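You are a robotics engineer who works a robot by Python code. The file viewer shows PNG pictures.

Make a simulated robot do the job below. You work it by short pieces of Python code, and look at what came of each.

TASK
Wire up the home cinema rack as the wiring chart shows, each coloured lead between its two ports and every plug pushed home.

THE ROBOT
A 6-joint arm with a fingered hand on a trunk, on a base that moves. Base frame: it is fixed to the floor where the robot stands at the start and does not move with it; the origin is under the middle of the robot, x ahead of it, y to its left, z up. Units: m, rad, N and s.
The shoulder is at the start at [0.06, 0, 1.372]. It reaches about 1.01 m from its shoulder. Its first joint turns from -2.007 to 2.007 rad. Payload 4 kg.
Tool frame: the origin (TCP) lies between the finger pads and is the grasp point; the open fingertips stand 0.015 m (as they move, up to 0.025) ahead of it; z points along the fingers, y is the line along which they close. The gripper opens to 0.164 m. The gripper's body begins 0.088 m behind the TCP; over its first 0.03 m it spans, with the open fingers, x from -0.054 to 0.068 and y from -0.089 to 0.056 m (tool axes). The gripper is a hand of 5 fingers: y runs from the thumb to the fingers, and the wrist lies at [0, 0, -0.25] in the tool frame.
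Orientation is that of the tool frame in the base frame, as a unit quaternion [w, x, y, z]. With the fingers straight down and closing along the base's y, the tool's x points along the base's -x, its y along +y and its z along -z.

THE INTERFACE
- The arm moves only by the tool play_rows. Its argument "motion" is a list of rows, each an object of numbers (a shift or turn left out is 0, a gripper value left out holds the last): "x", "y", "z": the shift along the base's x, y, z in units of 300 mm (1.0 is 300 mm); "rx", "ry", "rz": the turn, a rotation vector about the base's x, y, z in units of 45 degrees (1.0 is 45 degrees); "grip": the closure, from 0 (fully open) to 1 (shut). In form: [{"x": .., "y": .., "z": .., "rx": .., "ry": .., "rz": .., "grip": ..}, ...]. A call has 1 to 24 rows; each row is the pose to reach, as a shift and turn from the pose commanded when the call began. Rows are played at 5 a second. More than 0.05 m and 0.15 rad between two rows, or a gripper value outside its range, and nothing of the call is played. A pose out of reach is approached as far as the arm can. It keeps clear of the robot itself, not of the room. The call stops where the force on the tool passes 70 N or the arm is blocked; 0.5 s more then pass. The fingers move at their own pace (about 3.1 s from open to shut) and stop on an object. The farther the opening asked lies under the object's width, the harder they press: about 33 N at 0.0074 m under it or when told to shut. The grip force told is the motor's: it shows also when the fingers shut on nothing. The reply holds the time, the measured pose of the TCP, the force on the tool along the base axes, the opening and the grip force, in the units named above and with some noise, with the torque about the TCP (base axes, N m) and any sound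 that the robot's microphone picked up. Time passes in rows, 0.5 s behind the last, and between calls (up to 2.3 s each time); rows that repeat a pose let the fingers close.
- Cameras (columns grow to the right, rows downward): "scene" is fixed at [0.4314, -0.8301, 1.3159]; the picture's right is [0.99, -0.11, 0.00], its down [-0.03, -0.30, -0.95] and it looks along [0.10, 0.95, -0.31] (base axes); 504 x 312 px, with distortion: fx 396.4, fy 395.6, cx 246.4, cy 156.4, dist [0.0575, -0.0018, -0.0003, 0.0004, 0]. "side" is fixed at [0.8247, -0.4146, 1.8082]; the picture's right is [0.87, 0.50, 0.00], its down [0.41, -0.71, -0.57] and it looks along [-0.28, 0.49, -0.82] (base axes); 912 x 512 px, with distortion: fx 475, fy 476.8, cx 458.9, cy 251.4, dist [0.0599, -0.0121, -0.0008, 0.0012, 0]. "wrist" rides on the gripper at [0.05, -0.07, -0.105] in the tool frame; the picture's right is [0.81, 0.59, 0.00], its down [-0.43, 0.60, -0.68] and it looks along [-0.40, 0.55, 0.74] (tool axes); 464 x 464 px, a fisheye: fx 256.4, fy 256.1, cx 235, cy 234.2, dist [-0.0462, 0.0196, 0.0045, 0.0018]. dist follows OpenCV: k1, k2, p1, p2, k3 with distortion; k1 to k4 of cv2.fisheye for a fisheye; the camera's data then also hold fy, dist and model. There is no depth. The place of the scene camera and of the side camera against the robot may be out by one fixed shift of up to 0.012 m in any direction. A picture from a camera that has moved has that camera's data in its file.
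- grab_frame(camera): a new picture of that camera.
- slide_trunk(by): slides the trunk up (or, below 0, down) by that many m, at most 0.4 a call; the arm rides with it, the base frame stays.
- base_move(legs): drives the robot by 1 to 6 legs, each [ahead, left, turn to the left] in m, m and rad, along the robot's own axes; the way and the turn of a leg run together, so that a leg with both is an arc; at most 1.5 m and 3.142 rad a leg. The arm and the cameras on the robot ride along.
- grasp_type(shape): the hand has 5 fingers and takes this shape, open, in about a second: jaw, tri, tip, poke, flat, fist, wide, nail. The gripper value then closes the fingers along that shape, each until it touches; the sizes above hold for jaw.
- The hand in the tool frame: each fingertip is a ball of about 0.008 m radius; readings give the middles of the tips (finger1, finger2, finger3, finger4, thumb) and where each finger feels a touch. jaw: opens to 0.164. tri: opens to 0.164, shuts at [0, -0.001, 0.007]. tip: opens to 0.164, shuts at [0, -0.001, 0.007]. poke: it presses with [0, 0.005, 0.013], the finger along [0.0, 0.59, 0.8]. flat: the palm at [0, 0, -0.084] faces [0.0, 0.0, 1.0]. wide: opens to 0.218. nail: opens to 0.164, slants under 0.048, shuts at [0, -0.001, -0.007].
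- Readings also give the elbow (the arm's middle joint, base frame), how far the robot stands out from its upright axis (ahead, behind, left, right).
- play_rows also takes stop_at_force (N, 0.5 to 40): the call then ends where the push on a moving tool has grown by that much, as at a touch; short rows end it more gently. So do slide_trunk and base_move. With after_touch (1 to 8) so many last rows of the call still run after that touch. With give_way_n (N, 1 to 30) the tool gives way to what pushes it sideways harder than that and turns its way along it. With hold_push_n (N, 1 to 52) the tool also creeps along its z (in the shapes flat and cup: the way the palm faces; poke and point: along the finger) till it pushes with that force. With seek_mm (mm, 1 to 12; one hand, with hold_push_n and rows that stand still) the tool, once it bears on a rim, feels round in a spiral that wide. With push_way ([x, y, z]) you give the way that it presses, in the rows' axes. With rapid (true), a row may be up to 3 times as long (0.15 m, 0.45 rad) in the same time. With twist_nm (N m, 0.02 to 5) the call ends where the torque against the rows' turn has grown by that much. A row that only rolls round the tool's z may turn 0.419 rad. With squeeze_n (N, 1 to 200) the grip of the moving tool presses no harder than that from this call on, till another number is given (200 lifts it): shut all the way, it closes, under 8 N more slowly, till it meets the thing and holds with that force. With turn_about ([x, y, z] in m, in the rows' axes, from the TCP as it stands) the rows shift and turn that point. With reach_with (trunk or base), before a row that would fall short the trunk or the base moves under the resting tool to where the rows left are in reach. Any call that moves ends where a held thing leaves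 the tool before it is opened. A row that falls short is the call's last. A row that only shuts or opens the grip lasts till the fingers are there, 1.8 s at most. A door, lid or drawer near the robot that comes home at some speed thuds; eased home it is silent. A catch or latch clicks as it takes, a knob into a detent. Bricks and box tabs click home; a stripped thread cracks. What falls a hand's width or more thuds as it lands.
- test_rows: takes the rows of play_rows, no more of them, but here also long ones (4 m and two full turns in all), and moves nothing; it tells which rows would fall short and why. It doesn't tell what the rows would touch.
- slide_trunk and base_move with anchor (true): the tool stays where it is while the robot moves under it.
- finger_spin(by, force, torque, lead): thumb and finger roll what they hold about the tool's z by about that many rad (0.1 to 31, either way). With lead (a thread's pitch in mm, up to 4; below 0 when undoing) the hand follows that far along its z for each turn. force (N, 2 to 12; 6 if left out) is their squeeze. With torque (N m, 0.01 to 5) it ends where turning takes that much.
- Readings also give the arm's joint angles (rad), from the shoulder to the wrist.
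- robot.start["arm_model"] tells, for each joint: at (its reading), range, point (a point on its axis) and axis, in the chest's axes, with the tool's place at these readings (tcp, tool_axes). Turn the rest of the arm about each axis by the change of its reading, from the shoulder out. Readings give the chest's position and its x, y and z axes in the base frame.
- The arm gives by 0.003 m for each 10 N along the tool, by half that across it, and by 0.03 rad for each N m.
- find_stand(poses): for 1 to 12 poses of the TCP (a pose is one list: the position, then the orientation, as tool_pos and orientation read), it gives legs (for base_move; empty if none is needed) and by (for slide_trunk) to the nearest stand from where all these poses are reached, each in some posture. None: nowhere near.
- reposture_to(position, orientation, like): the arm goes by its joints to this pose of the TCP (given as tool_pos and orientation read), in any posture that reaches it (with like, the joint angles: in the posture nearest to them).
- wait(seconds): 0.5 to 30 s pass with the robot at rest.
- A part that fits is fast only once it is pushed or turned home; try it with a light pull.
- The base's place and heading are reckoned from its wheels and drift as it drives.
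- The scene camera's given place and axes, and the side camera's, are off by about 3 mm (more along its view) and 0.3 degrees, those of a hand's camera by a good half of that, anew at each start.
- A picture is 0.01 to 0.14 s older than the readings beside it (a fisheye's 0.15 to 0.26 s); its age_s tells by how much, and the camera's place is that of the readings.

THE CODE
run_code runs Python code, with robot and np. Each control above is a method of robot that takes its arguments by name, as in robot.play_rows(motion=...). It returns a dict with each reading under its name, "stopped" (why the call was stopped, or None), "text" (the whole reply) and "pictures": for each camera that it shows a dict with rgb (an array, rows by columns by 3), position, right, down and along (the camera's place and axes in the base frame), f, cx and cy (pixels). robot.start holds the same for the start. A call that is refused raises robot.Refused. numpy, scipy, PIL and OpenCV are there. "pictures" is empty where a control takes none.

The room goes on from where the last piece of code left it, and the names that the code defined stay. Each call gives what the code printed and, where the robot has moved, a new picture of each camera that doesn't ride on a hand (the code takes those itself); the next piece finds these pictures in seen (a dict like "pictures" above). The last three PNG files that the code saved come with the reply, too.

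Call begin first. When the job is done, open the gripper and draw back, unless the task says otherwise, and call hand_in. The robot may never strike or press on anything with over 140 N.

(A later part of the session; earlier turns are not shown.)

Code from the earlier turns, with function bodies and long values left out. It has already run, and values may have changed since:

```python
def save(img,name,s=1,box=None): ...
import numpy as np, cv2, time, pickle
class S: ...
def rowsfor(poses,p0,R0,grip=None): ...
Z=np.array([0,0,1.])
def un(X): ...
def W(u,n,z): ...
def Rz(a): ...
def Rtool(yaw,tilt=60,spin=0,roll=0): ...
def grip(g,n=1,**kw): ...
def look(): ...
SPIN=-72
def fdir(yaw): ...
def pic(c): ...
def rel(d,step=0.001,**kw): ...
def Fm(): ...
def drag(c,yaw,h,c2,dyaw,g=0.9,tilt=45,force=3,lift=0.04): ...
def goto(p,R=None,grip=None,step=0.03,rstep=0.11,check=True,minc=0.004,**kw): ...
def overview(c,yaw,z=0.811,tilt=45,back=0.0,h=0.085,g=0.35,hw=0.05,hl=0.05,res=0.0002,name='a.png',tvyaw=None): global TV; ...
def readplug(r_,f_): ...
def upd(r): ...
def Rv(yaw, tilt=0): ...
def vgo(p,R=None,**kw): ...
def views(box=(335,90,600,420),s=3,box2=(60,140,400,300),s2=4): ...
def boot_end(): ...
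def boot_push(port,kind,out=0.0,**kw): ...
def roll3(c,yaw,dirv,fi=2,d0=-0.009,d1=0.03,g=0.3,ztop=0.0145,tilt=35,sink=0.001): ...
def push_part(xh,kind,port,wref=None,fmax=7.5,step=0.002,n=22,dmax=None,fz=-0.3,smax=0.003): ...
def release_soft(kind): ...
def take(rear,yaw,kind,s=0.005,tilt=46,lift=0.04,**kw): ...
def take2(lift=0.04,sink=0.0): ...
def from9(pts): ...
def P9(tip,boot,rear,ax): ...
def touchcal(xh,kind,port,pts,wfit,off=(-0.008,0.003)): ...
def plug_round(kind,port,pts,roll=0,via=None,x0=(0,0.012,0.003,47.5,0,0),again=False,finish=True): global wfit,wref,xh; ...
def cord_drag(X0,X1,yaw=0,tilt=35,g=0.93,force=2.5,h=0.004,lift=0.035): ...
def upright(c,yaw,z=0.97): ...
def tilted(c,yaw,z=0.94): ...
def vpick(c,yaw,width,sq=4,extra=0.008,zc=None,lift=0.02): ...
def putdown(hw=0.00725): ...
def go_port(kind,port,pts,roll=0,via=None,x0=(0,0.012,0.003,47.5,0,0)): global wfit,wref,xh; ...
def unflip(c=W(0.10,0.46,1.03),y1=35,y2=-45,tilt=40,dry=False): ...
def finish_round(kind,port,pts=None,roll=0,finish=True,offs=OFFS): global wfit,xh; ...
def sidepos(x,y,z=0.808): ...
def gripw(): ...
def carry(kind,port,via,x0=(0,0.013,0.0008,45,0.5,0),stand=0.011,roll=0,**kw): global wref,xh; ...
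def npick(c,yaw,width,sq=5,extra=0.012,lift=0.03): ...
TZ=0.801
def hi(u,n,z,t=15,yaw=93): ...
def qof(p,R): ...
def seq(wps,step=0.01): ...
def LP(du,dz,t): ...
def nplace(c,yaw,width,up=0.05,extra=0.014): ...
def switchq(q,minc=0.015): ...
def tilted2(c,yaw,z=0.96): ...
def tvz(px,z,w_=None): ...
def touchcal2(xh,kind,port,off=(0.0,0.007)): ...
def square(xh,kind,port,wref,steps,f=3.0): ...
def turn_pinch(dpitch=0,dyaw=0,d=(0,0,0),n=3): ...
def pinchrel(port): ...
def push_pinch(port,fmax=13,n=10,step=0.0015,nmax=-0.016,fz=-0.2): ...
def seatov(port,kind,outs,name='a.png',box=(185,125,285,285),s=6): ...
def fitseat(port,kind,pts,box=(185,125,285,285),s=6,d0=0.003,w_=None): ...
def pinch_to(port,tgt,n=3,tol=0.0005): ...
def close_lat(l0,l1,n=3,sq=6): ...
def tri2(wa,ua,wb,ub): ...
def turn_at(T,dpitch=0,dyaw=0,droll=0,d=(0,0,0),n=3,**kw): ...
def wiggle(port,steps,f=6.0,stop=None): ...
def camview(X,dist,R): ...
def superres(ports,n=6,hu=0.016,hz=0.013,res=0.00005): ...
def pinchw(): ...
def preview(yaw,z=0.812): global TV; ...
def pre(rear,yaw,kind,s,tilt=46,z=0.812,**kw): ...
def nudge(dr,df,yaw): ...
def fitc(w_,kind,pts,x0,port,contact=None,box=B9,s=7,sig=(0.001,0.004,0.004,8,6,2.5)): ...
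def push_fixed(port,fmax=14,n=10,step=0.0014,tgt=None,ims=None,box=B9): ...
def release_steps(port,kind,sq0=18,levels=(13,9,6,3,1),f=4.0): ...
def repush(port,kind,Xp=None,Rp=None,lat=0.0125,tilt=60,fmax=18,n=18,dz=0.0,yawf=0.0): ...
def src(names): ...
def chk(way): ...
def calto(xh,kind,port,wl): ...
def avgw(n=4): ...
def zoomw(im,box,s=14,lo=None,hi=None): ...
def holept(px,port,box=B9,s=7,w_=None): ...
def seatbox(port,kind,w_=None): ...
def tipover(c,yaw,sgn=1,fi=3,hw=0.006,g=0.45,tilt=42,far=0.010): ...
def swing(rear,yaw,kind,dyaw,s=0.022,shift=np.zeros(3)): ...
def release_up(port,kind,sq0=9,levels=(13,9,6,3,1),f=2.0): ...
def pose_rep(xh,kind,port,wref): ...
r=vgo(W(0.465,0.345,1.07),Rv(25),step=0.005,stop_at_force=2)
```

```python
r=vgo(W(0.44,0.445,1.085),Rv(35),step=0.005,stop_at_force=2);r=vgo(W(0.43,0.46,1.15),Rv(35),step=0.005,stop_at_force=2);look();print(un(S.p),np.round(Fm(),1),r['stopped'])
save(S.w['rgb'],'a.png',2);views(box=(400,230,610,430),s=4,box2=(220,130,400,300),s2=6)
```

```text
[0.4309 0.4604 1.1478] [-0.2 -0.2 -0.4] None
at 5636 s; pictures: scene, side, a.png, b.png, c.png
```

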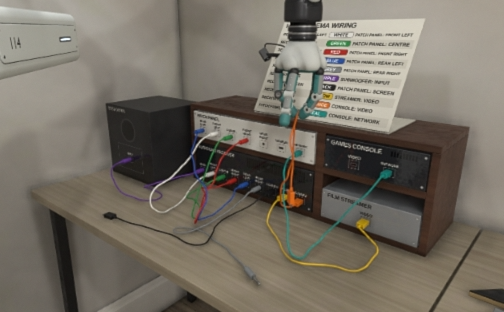

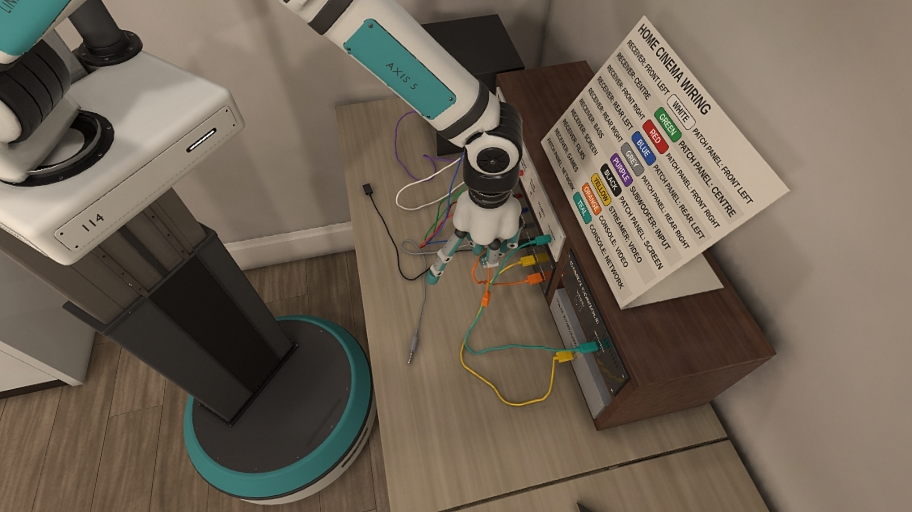

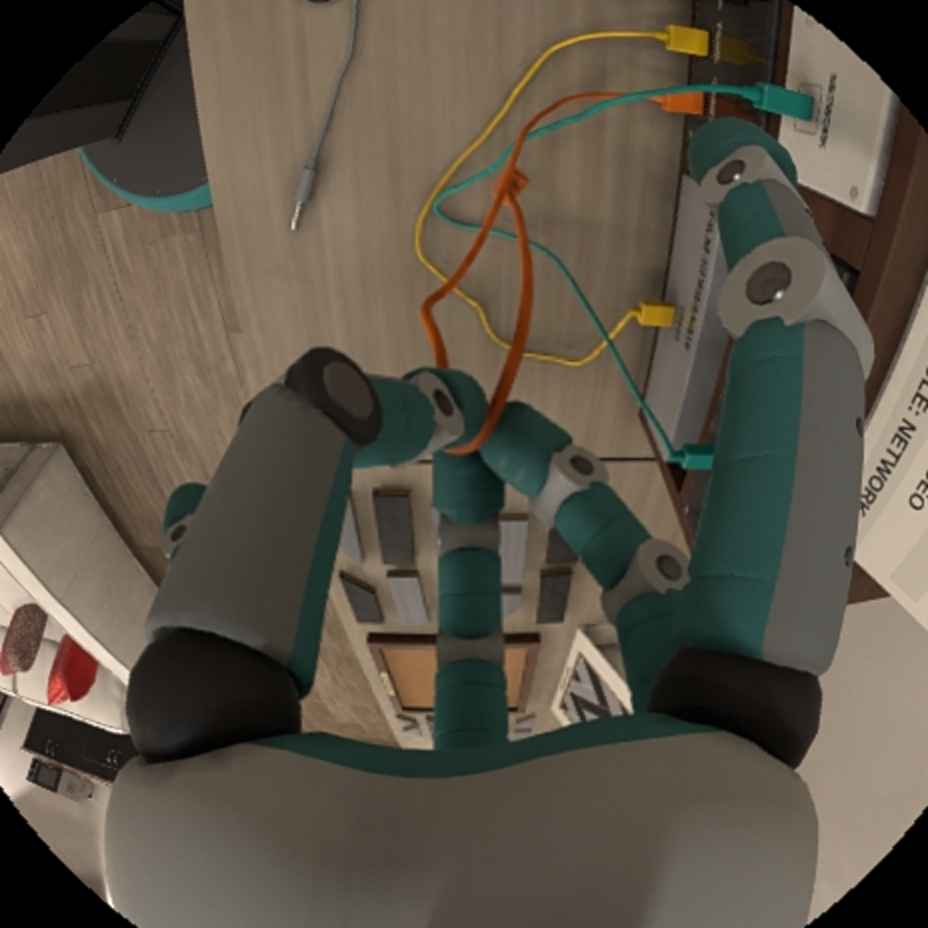

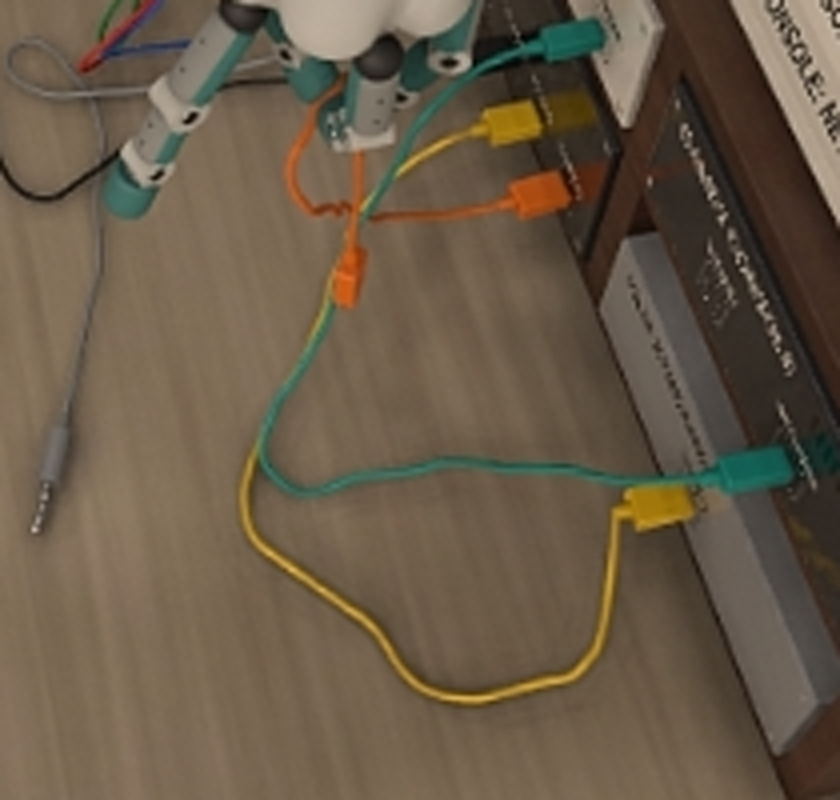

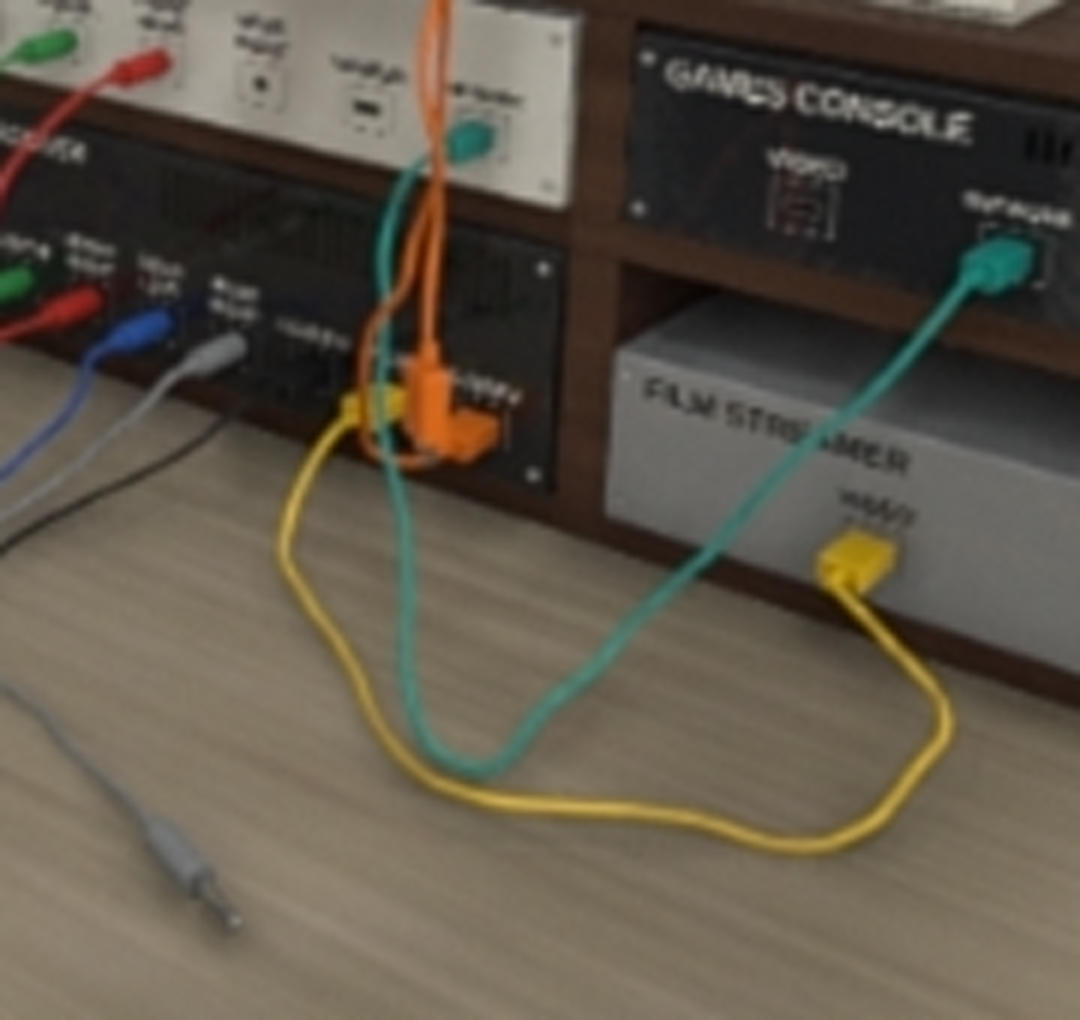

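```python
a_=pic('side');b_=pic('scene');Xh,err=tri2(a_,np.array([487,300.]),b_,np.array([291.3,197.5]));print(un(Xh),err,un(Xh-S.p))
r=vgo(W(0.42,0.37,1.135),Rv(35),step=0.005,stop_at_force=2);r=vgo(W(0.365,0.36,1.085),Rv(35),step=0.005,stop_at_force=2);look();print(un(S.p),np.round(Fm(),1),r['stopped'])
save(S.w['rgb'],'a.png',2);views(box=(370,200,580,400),s=4,box2=(200,130,380,300),s2=6)
```

```text
[0.4069 0.4847 0.9294] 0.18181044725849915 [-0.024   0.0243 -0.2184]
[0.3647 0.3615 1.087 ] [-0.1  0.1 -0.1] None
at 5647 s; pictures: scene, side, a.png, b.png, c.png
```

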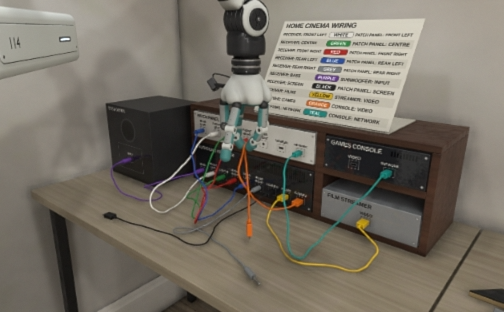

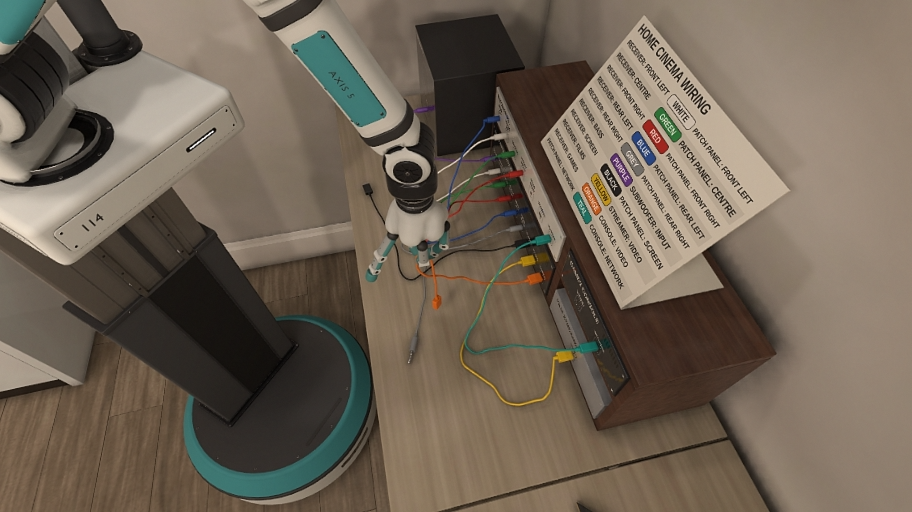

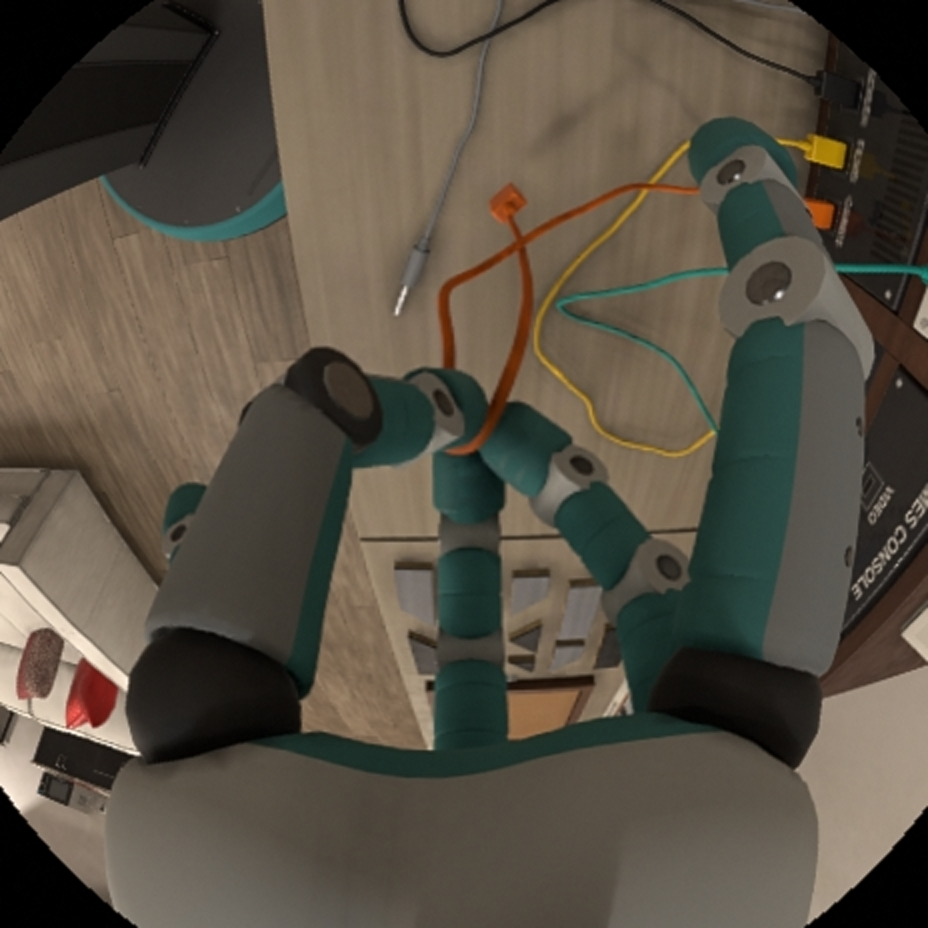

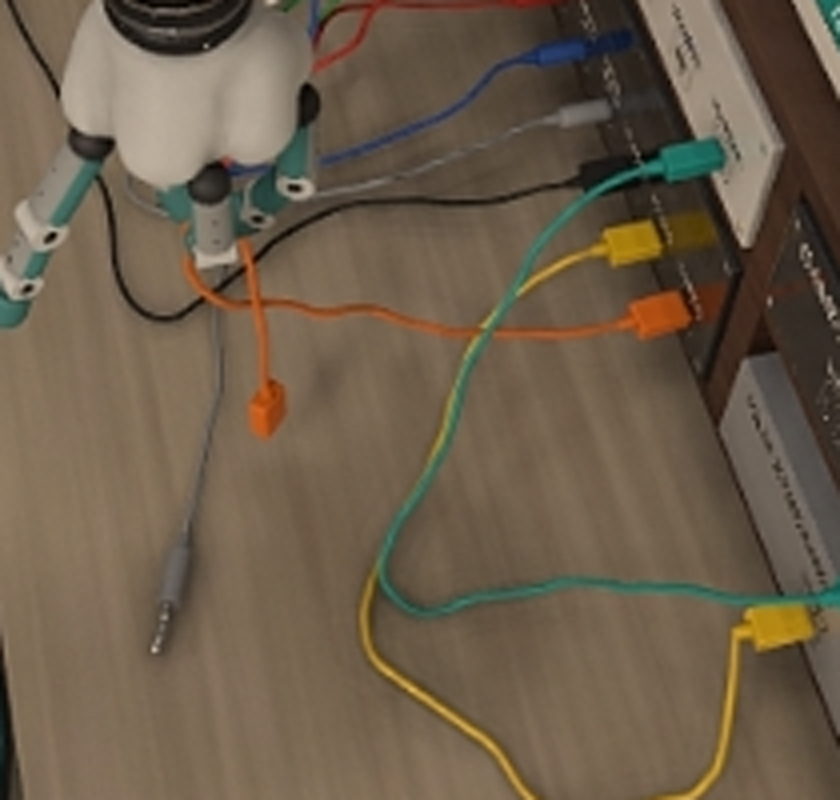

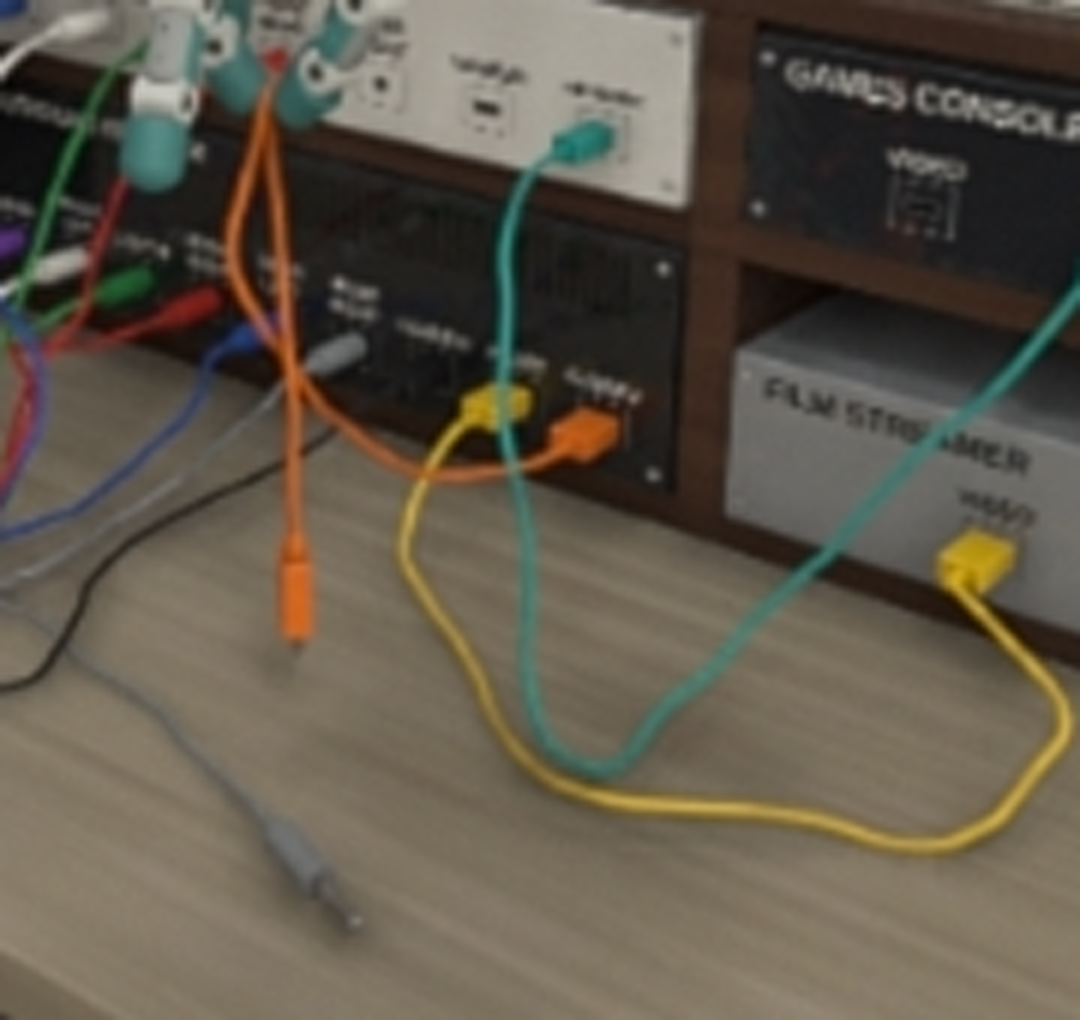

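```python
for u,n,z,y in [(0.45,0.345,1.075,10),(0.50,0.35,1.06,-8),(0.515,0.345,1.04,-8),(0.49,0.345,1.015,-8),(0.44,0.345,0.96,-8),(0.38,0.35,0.90,-8),(0.34,0.36,0.85,-8)]:
    r=vgo(W(u,n,z),Rv(y),step=0.005,rstep=0.04,stop_at_force=2)
    if r['stopped']: print('stopped at',un(S.p));break
look();print(un(S.p),np.round(Fm(),1))
save(S.w['rgb'],'a.png',2);views(box=(370,230,580,430),s=4,box2=(200,170,380,310),s2=6)
```

```text
[0.3408 0.3609 0.8503] [-0.1 -0.1  0.1]
at 5669 s; pictures: scene, side, a.png, b.png, c.png
```

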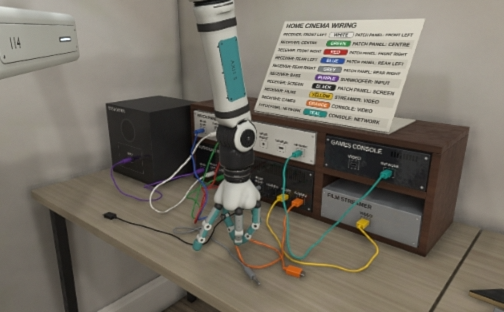

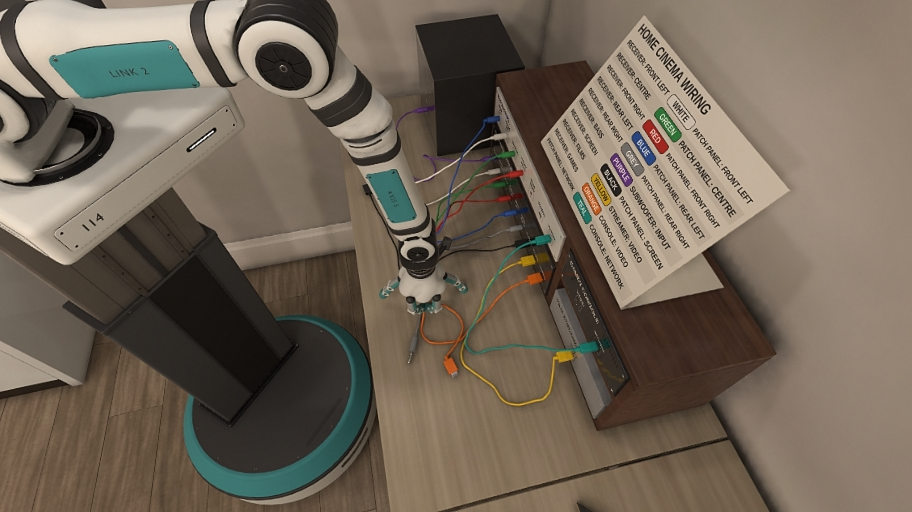

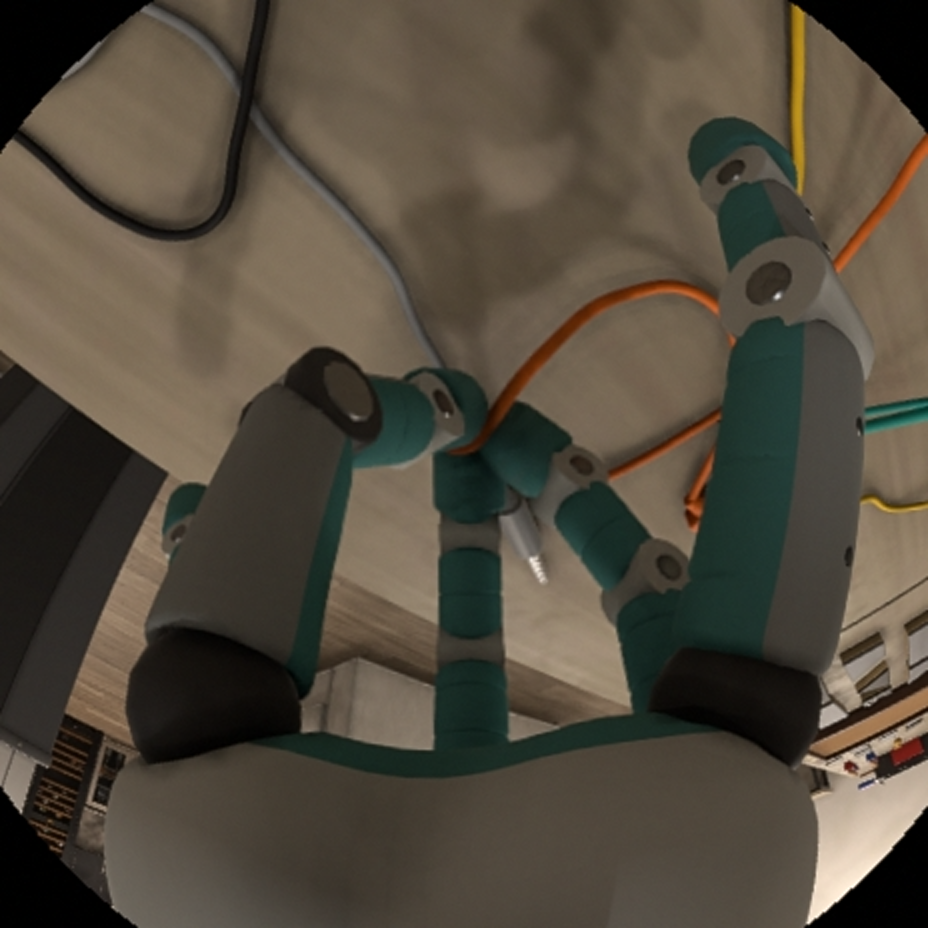

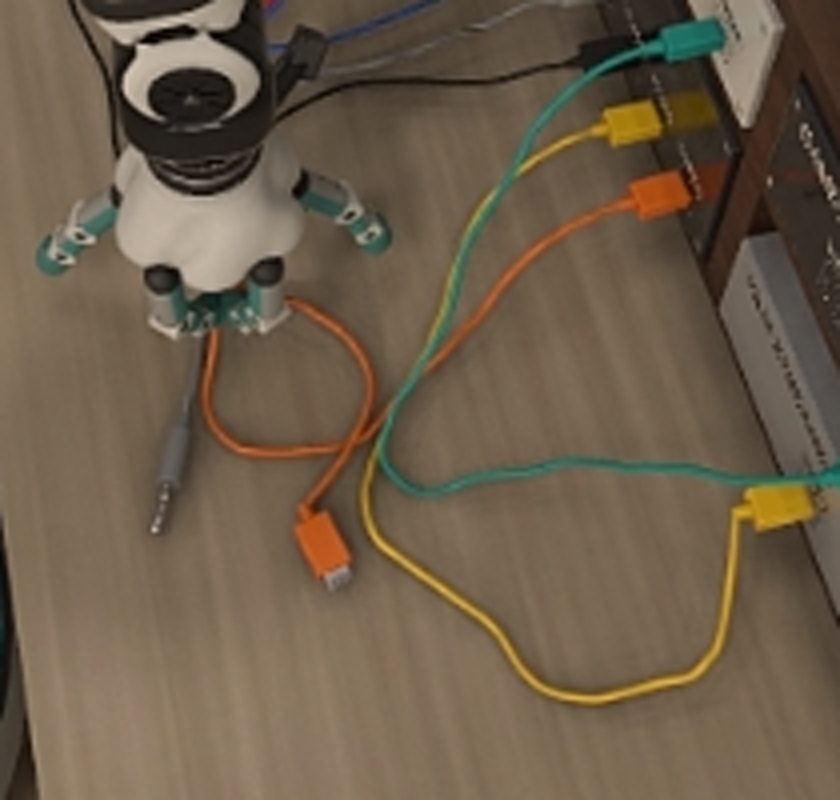

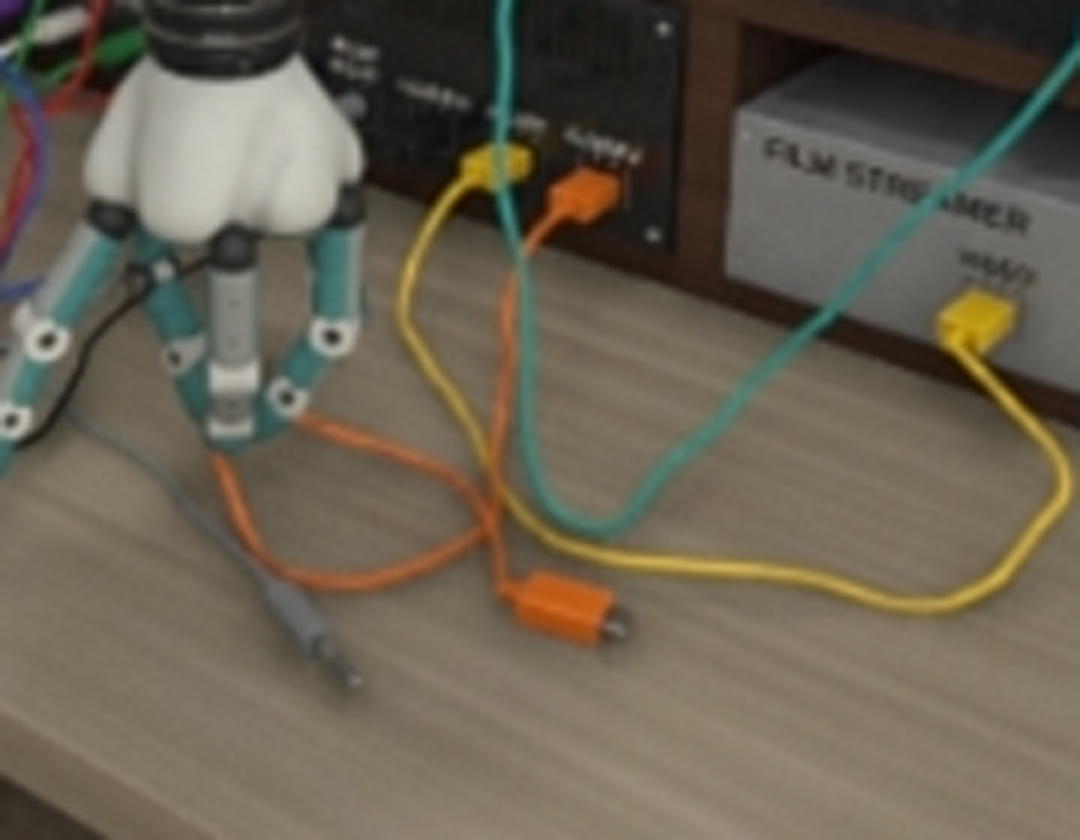

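```python
vgo(W(0.33,0.375,0.825),Rv(-8),step=0.005,stop_at_force=2);grip(0.85,2,squeeze_n=4);grip(0.8,2);rel(Z*0.07,step=0.008);look()
vgo(W(0.45,0.33,0.97),Rv(-8))
tilted2(W(0.47,0.34,0),-60,z=1.0)
co=sidepos(451,366,0.81);print(un(co))
w6=overview(co,-80,z=0.812,hw=0.06,hl=0.06,res=0.00014);print(S.q)
```

```text
[-0.5959  1.0759  0.      2.0843  0.8747 -0.8153  1.907 ]
[0.4842 0.3899 0.81  ]
[-0.665  1.426  0.     1.562  1.463 -0.759  1.676]
at 5687 s; pictures: scene, side, a.png
```

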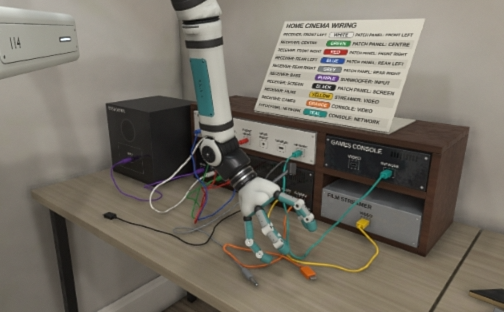

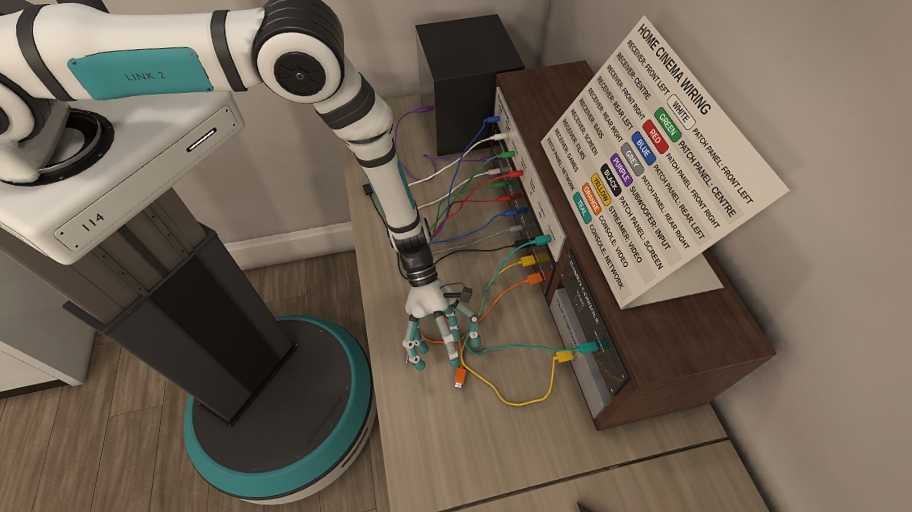

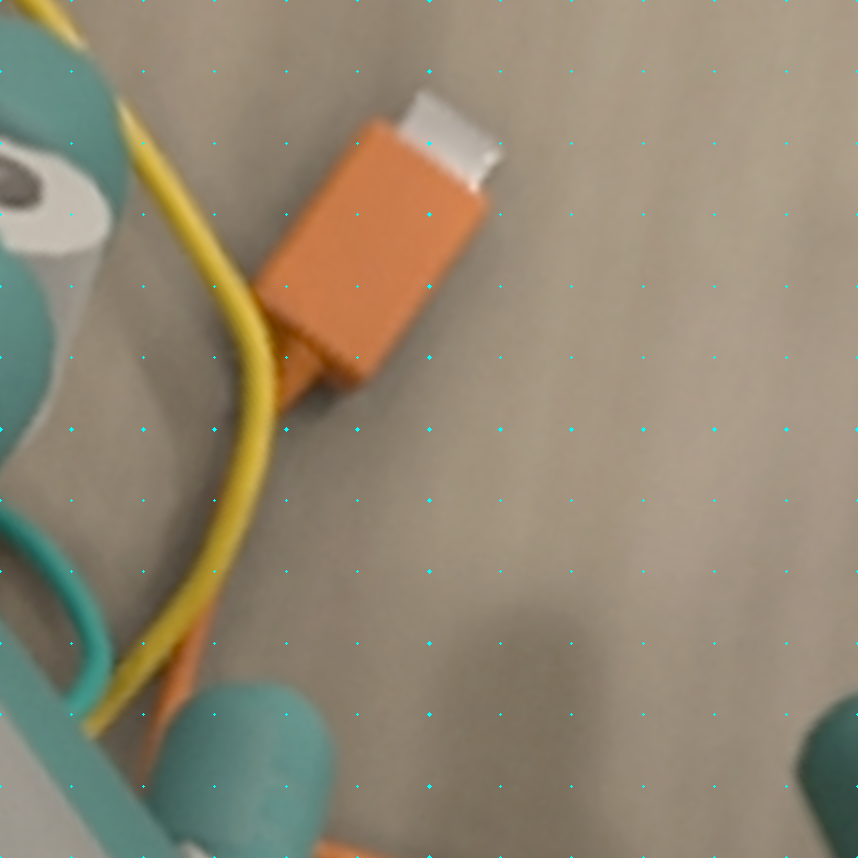

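```python
ro,yo=readplug((312,333),(432,160));c=ro+fdir(yo)*0.017
grip(0.9,2,squeeze_n=6);grip(0.9,1)
drag(c,-68,0.011,W(0.575,0.34,0),48,g=0.9,tilt=42,force=3)
w6=overview(W(0.575,0.34,0),-62,z=0.812,hw=0.07,hl=0.07,res=0.00016);print(S.q)
```

```text
rear [0.4945 0.4083 0.812 ] yaw -114.7 len 29.5
pressed [0.5094 0.3994 0.8205] [0.2974 0.2146 3.11  ]
dragged [ 0.4376 -0.4105 -0.4   ]
[-0.342  1.395  0.     1.773  0.651 -0.805  1.913]
at 5706 s; pictures: scene, side, a.png
```

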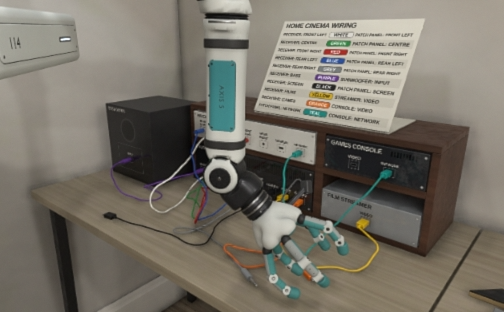

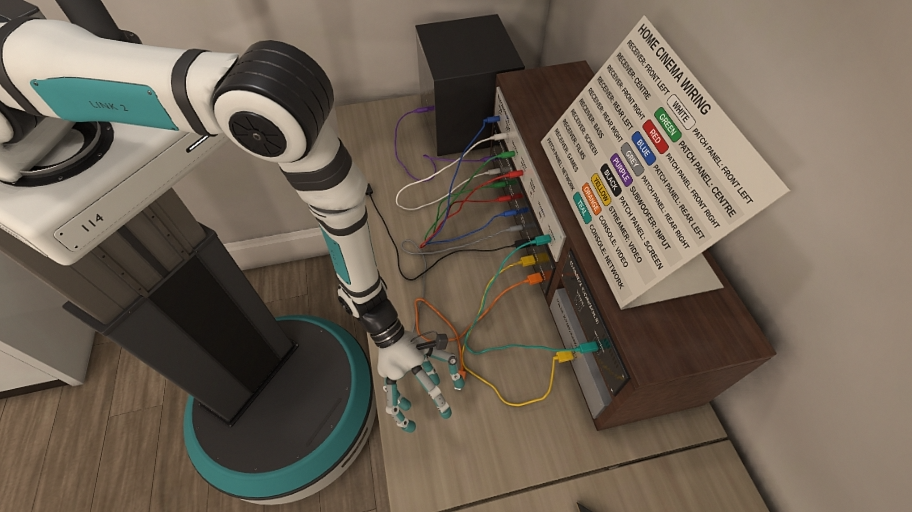

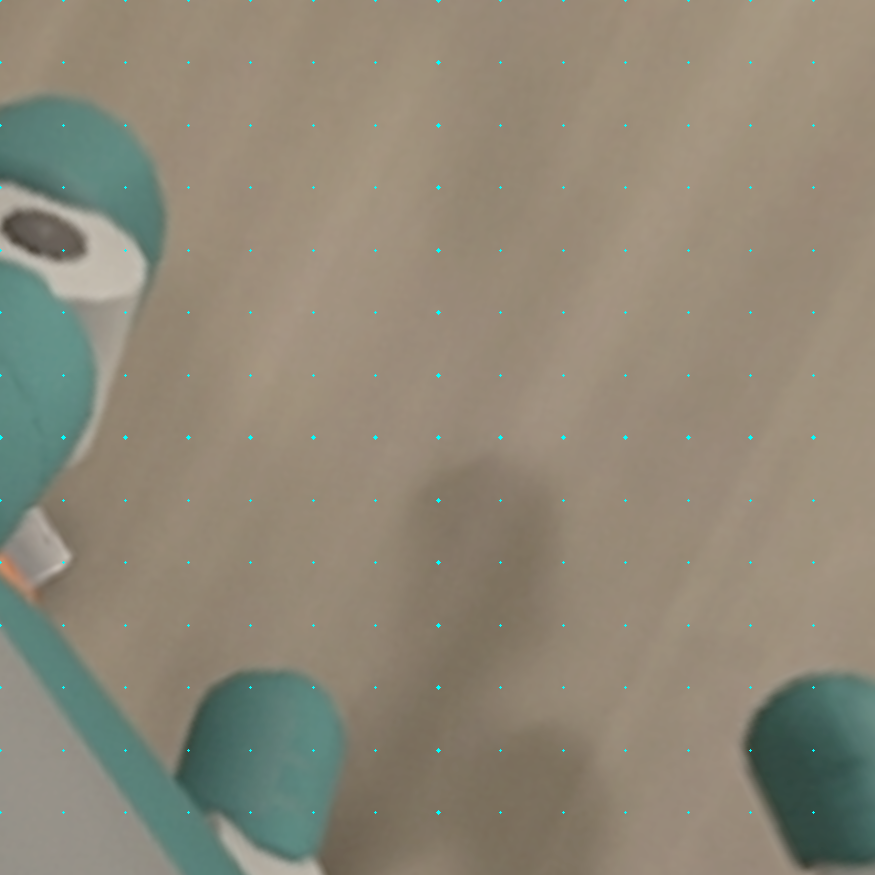

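```python
w6=overview(W(0.51,0.39,0),-75,z=0.812,hw=0.06,hl=0.06,res=0.00014,h=0.095)
```

```text
at 5708 s; pictures: scene, side, a.png
```

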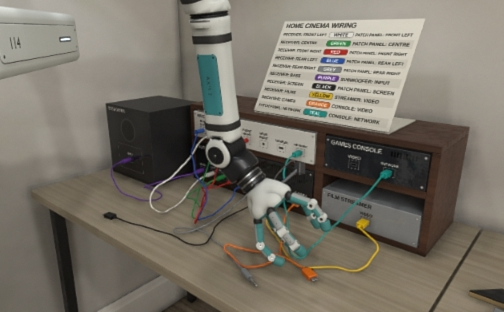

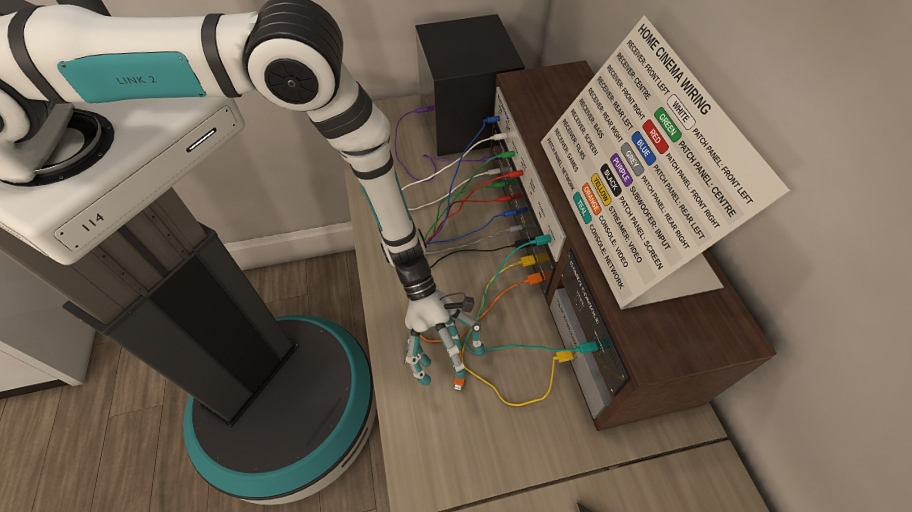

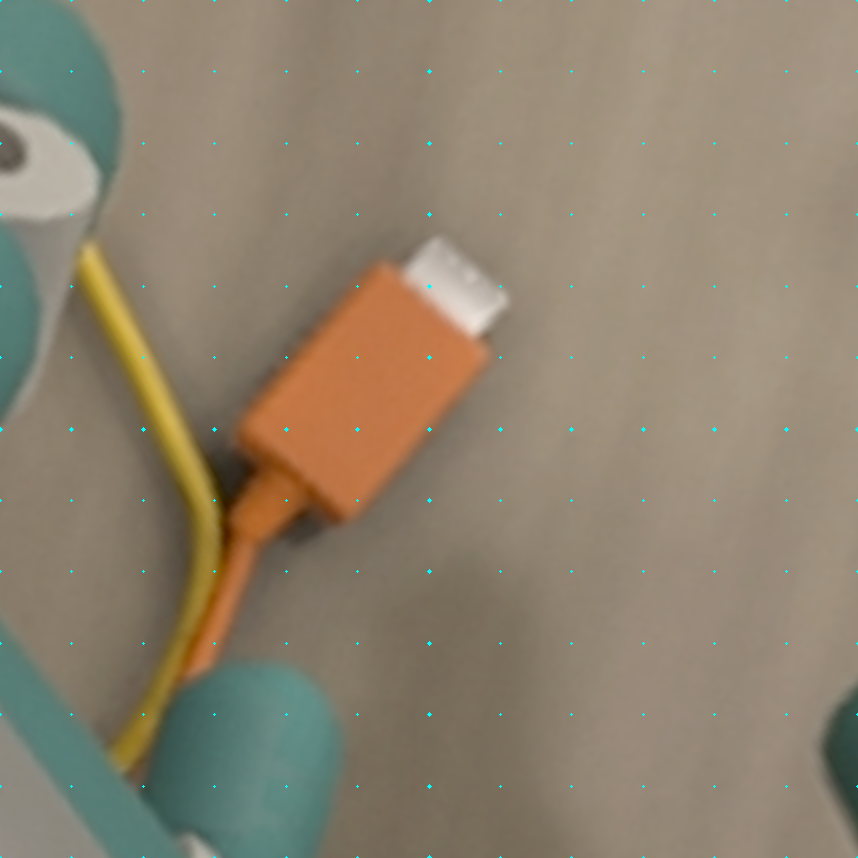

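```python
def press_drag(c,yaw,h,c2,dyaw,g=0.9,tilt=42,force=3,lift=0.04):
    R=Rtool(yaw,tilt,SPIN)
    if abs(1-S.r['opening']/0.164-g)>0.03: grip(g,2,squeeze_n=6);grip(g,1);grip(g,1)
    look();ft=np.array(S.r['fingertips'])[2:4].mean(0);P_=np.array([c[0],c[1],TZ+h+0.008])-R@ft
    goto(P_+Z*0.035,R,step=0.02);look();e=S.p-(P_+Z*0.035);e[2]=0
    goto(P_+Z*0.008-e*0.7,R,step=0.005);look();e=S.p-P_;e[2]=0;S.w0=S.w
    goto(P_-Z*0.008-e*0.7,R,step=0.0012,stop_at_force=1.5);look();print('touch',np.round(un(S.p-P_)*1000,1),np.round(Fm(),1))
    G=S.p+S.R@ft;d=np.array(c2)-np.array(c);d[2]=0;R0=S.R.copy();n=22
    poses=[(S.p,R0)]*2+[(G+d*k/n-Rz(np.radians(dyaw*k/n))@R0@ft,Rz(np.radians(dyaw*k/n))@R0) for k in range(1,n+1)]
    upd(robot.play_rows(motion=rowsfor(poses,S.p,S.R),hold_push_n=force,push_way=[0,0,-1]));print(np.round(Fm(),1));S.w1=look();rel(Z*lift,step=0.01)
ro,yo=readplug((292,476),(437,305));c=ro+fdir(yo)*0.016
press_drag(c,-85,0.011,W(0.57,0.345,0),48)
w6=overview(W(0.57,0.345,0),-66,z=0.812,hw=0.07,hl=0.07,res=0.00016);print(S.q)
```

```text
rear [0.4986 0.4067 0.812 ] yaw -115.3 len 31.4
touch [-0.7 -1.   0.3] [-0.2  0.3  0.8]
[-0.2  0.4 -0.5]
[-0.379  1.401  0.     1.74   0.766 -0.789  1.89 ]
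at 5728 s; pictures: scene, side, a.png
```

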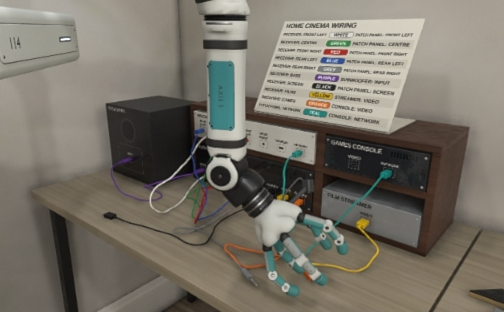

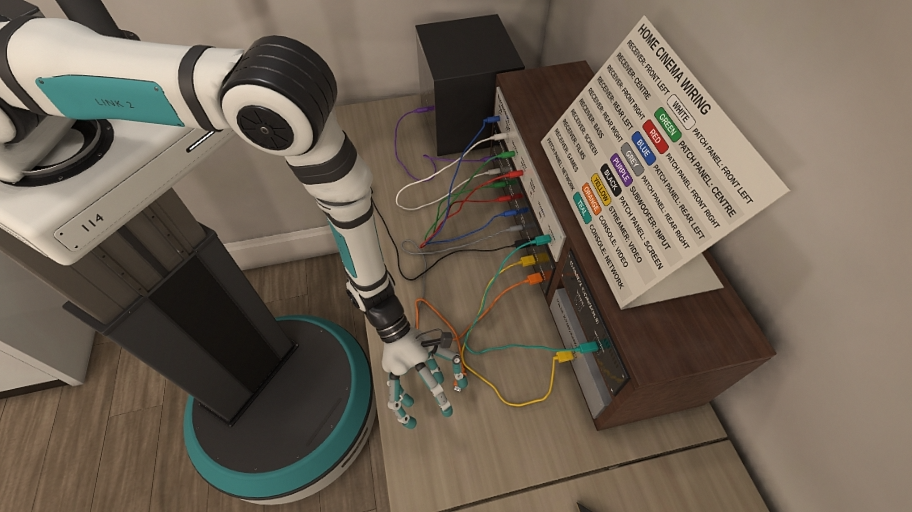

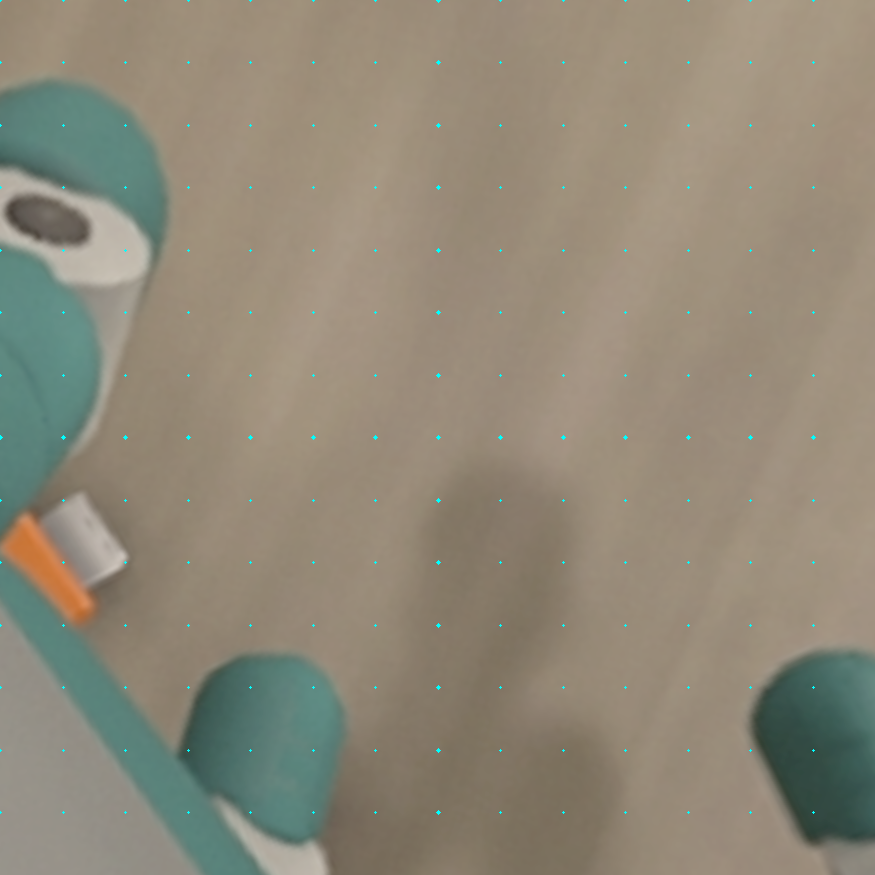

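```python
w6=overview(W(0.515,0.39,0),-100,z=0.812,hw=0.06,hl=0.06,res=0.00014,h=0.09,g=0.5);print(S.q)
save(S.w['rgb'],'b.png',2)
```

```text
[-0.62   1.491  0.     1.312  1.927 -0.855  1.431]
at 5733 s; pictures: scene, side, a.png, b.png
```

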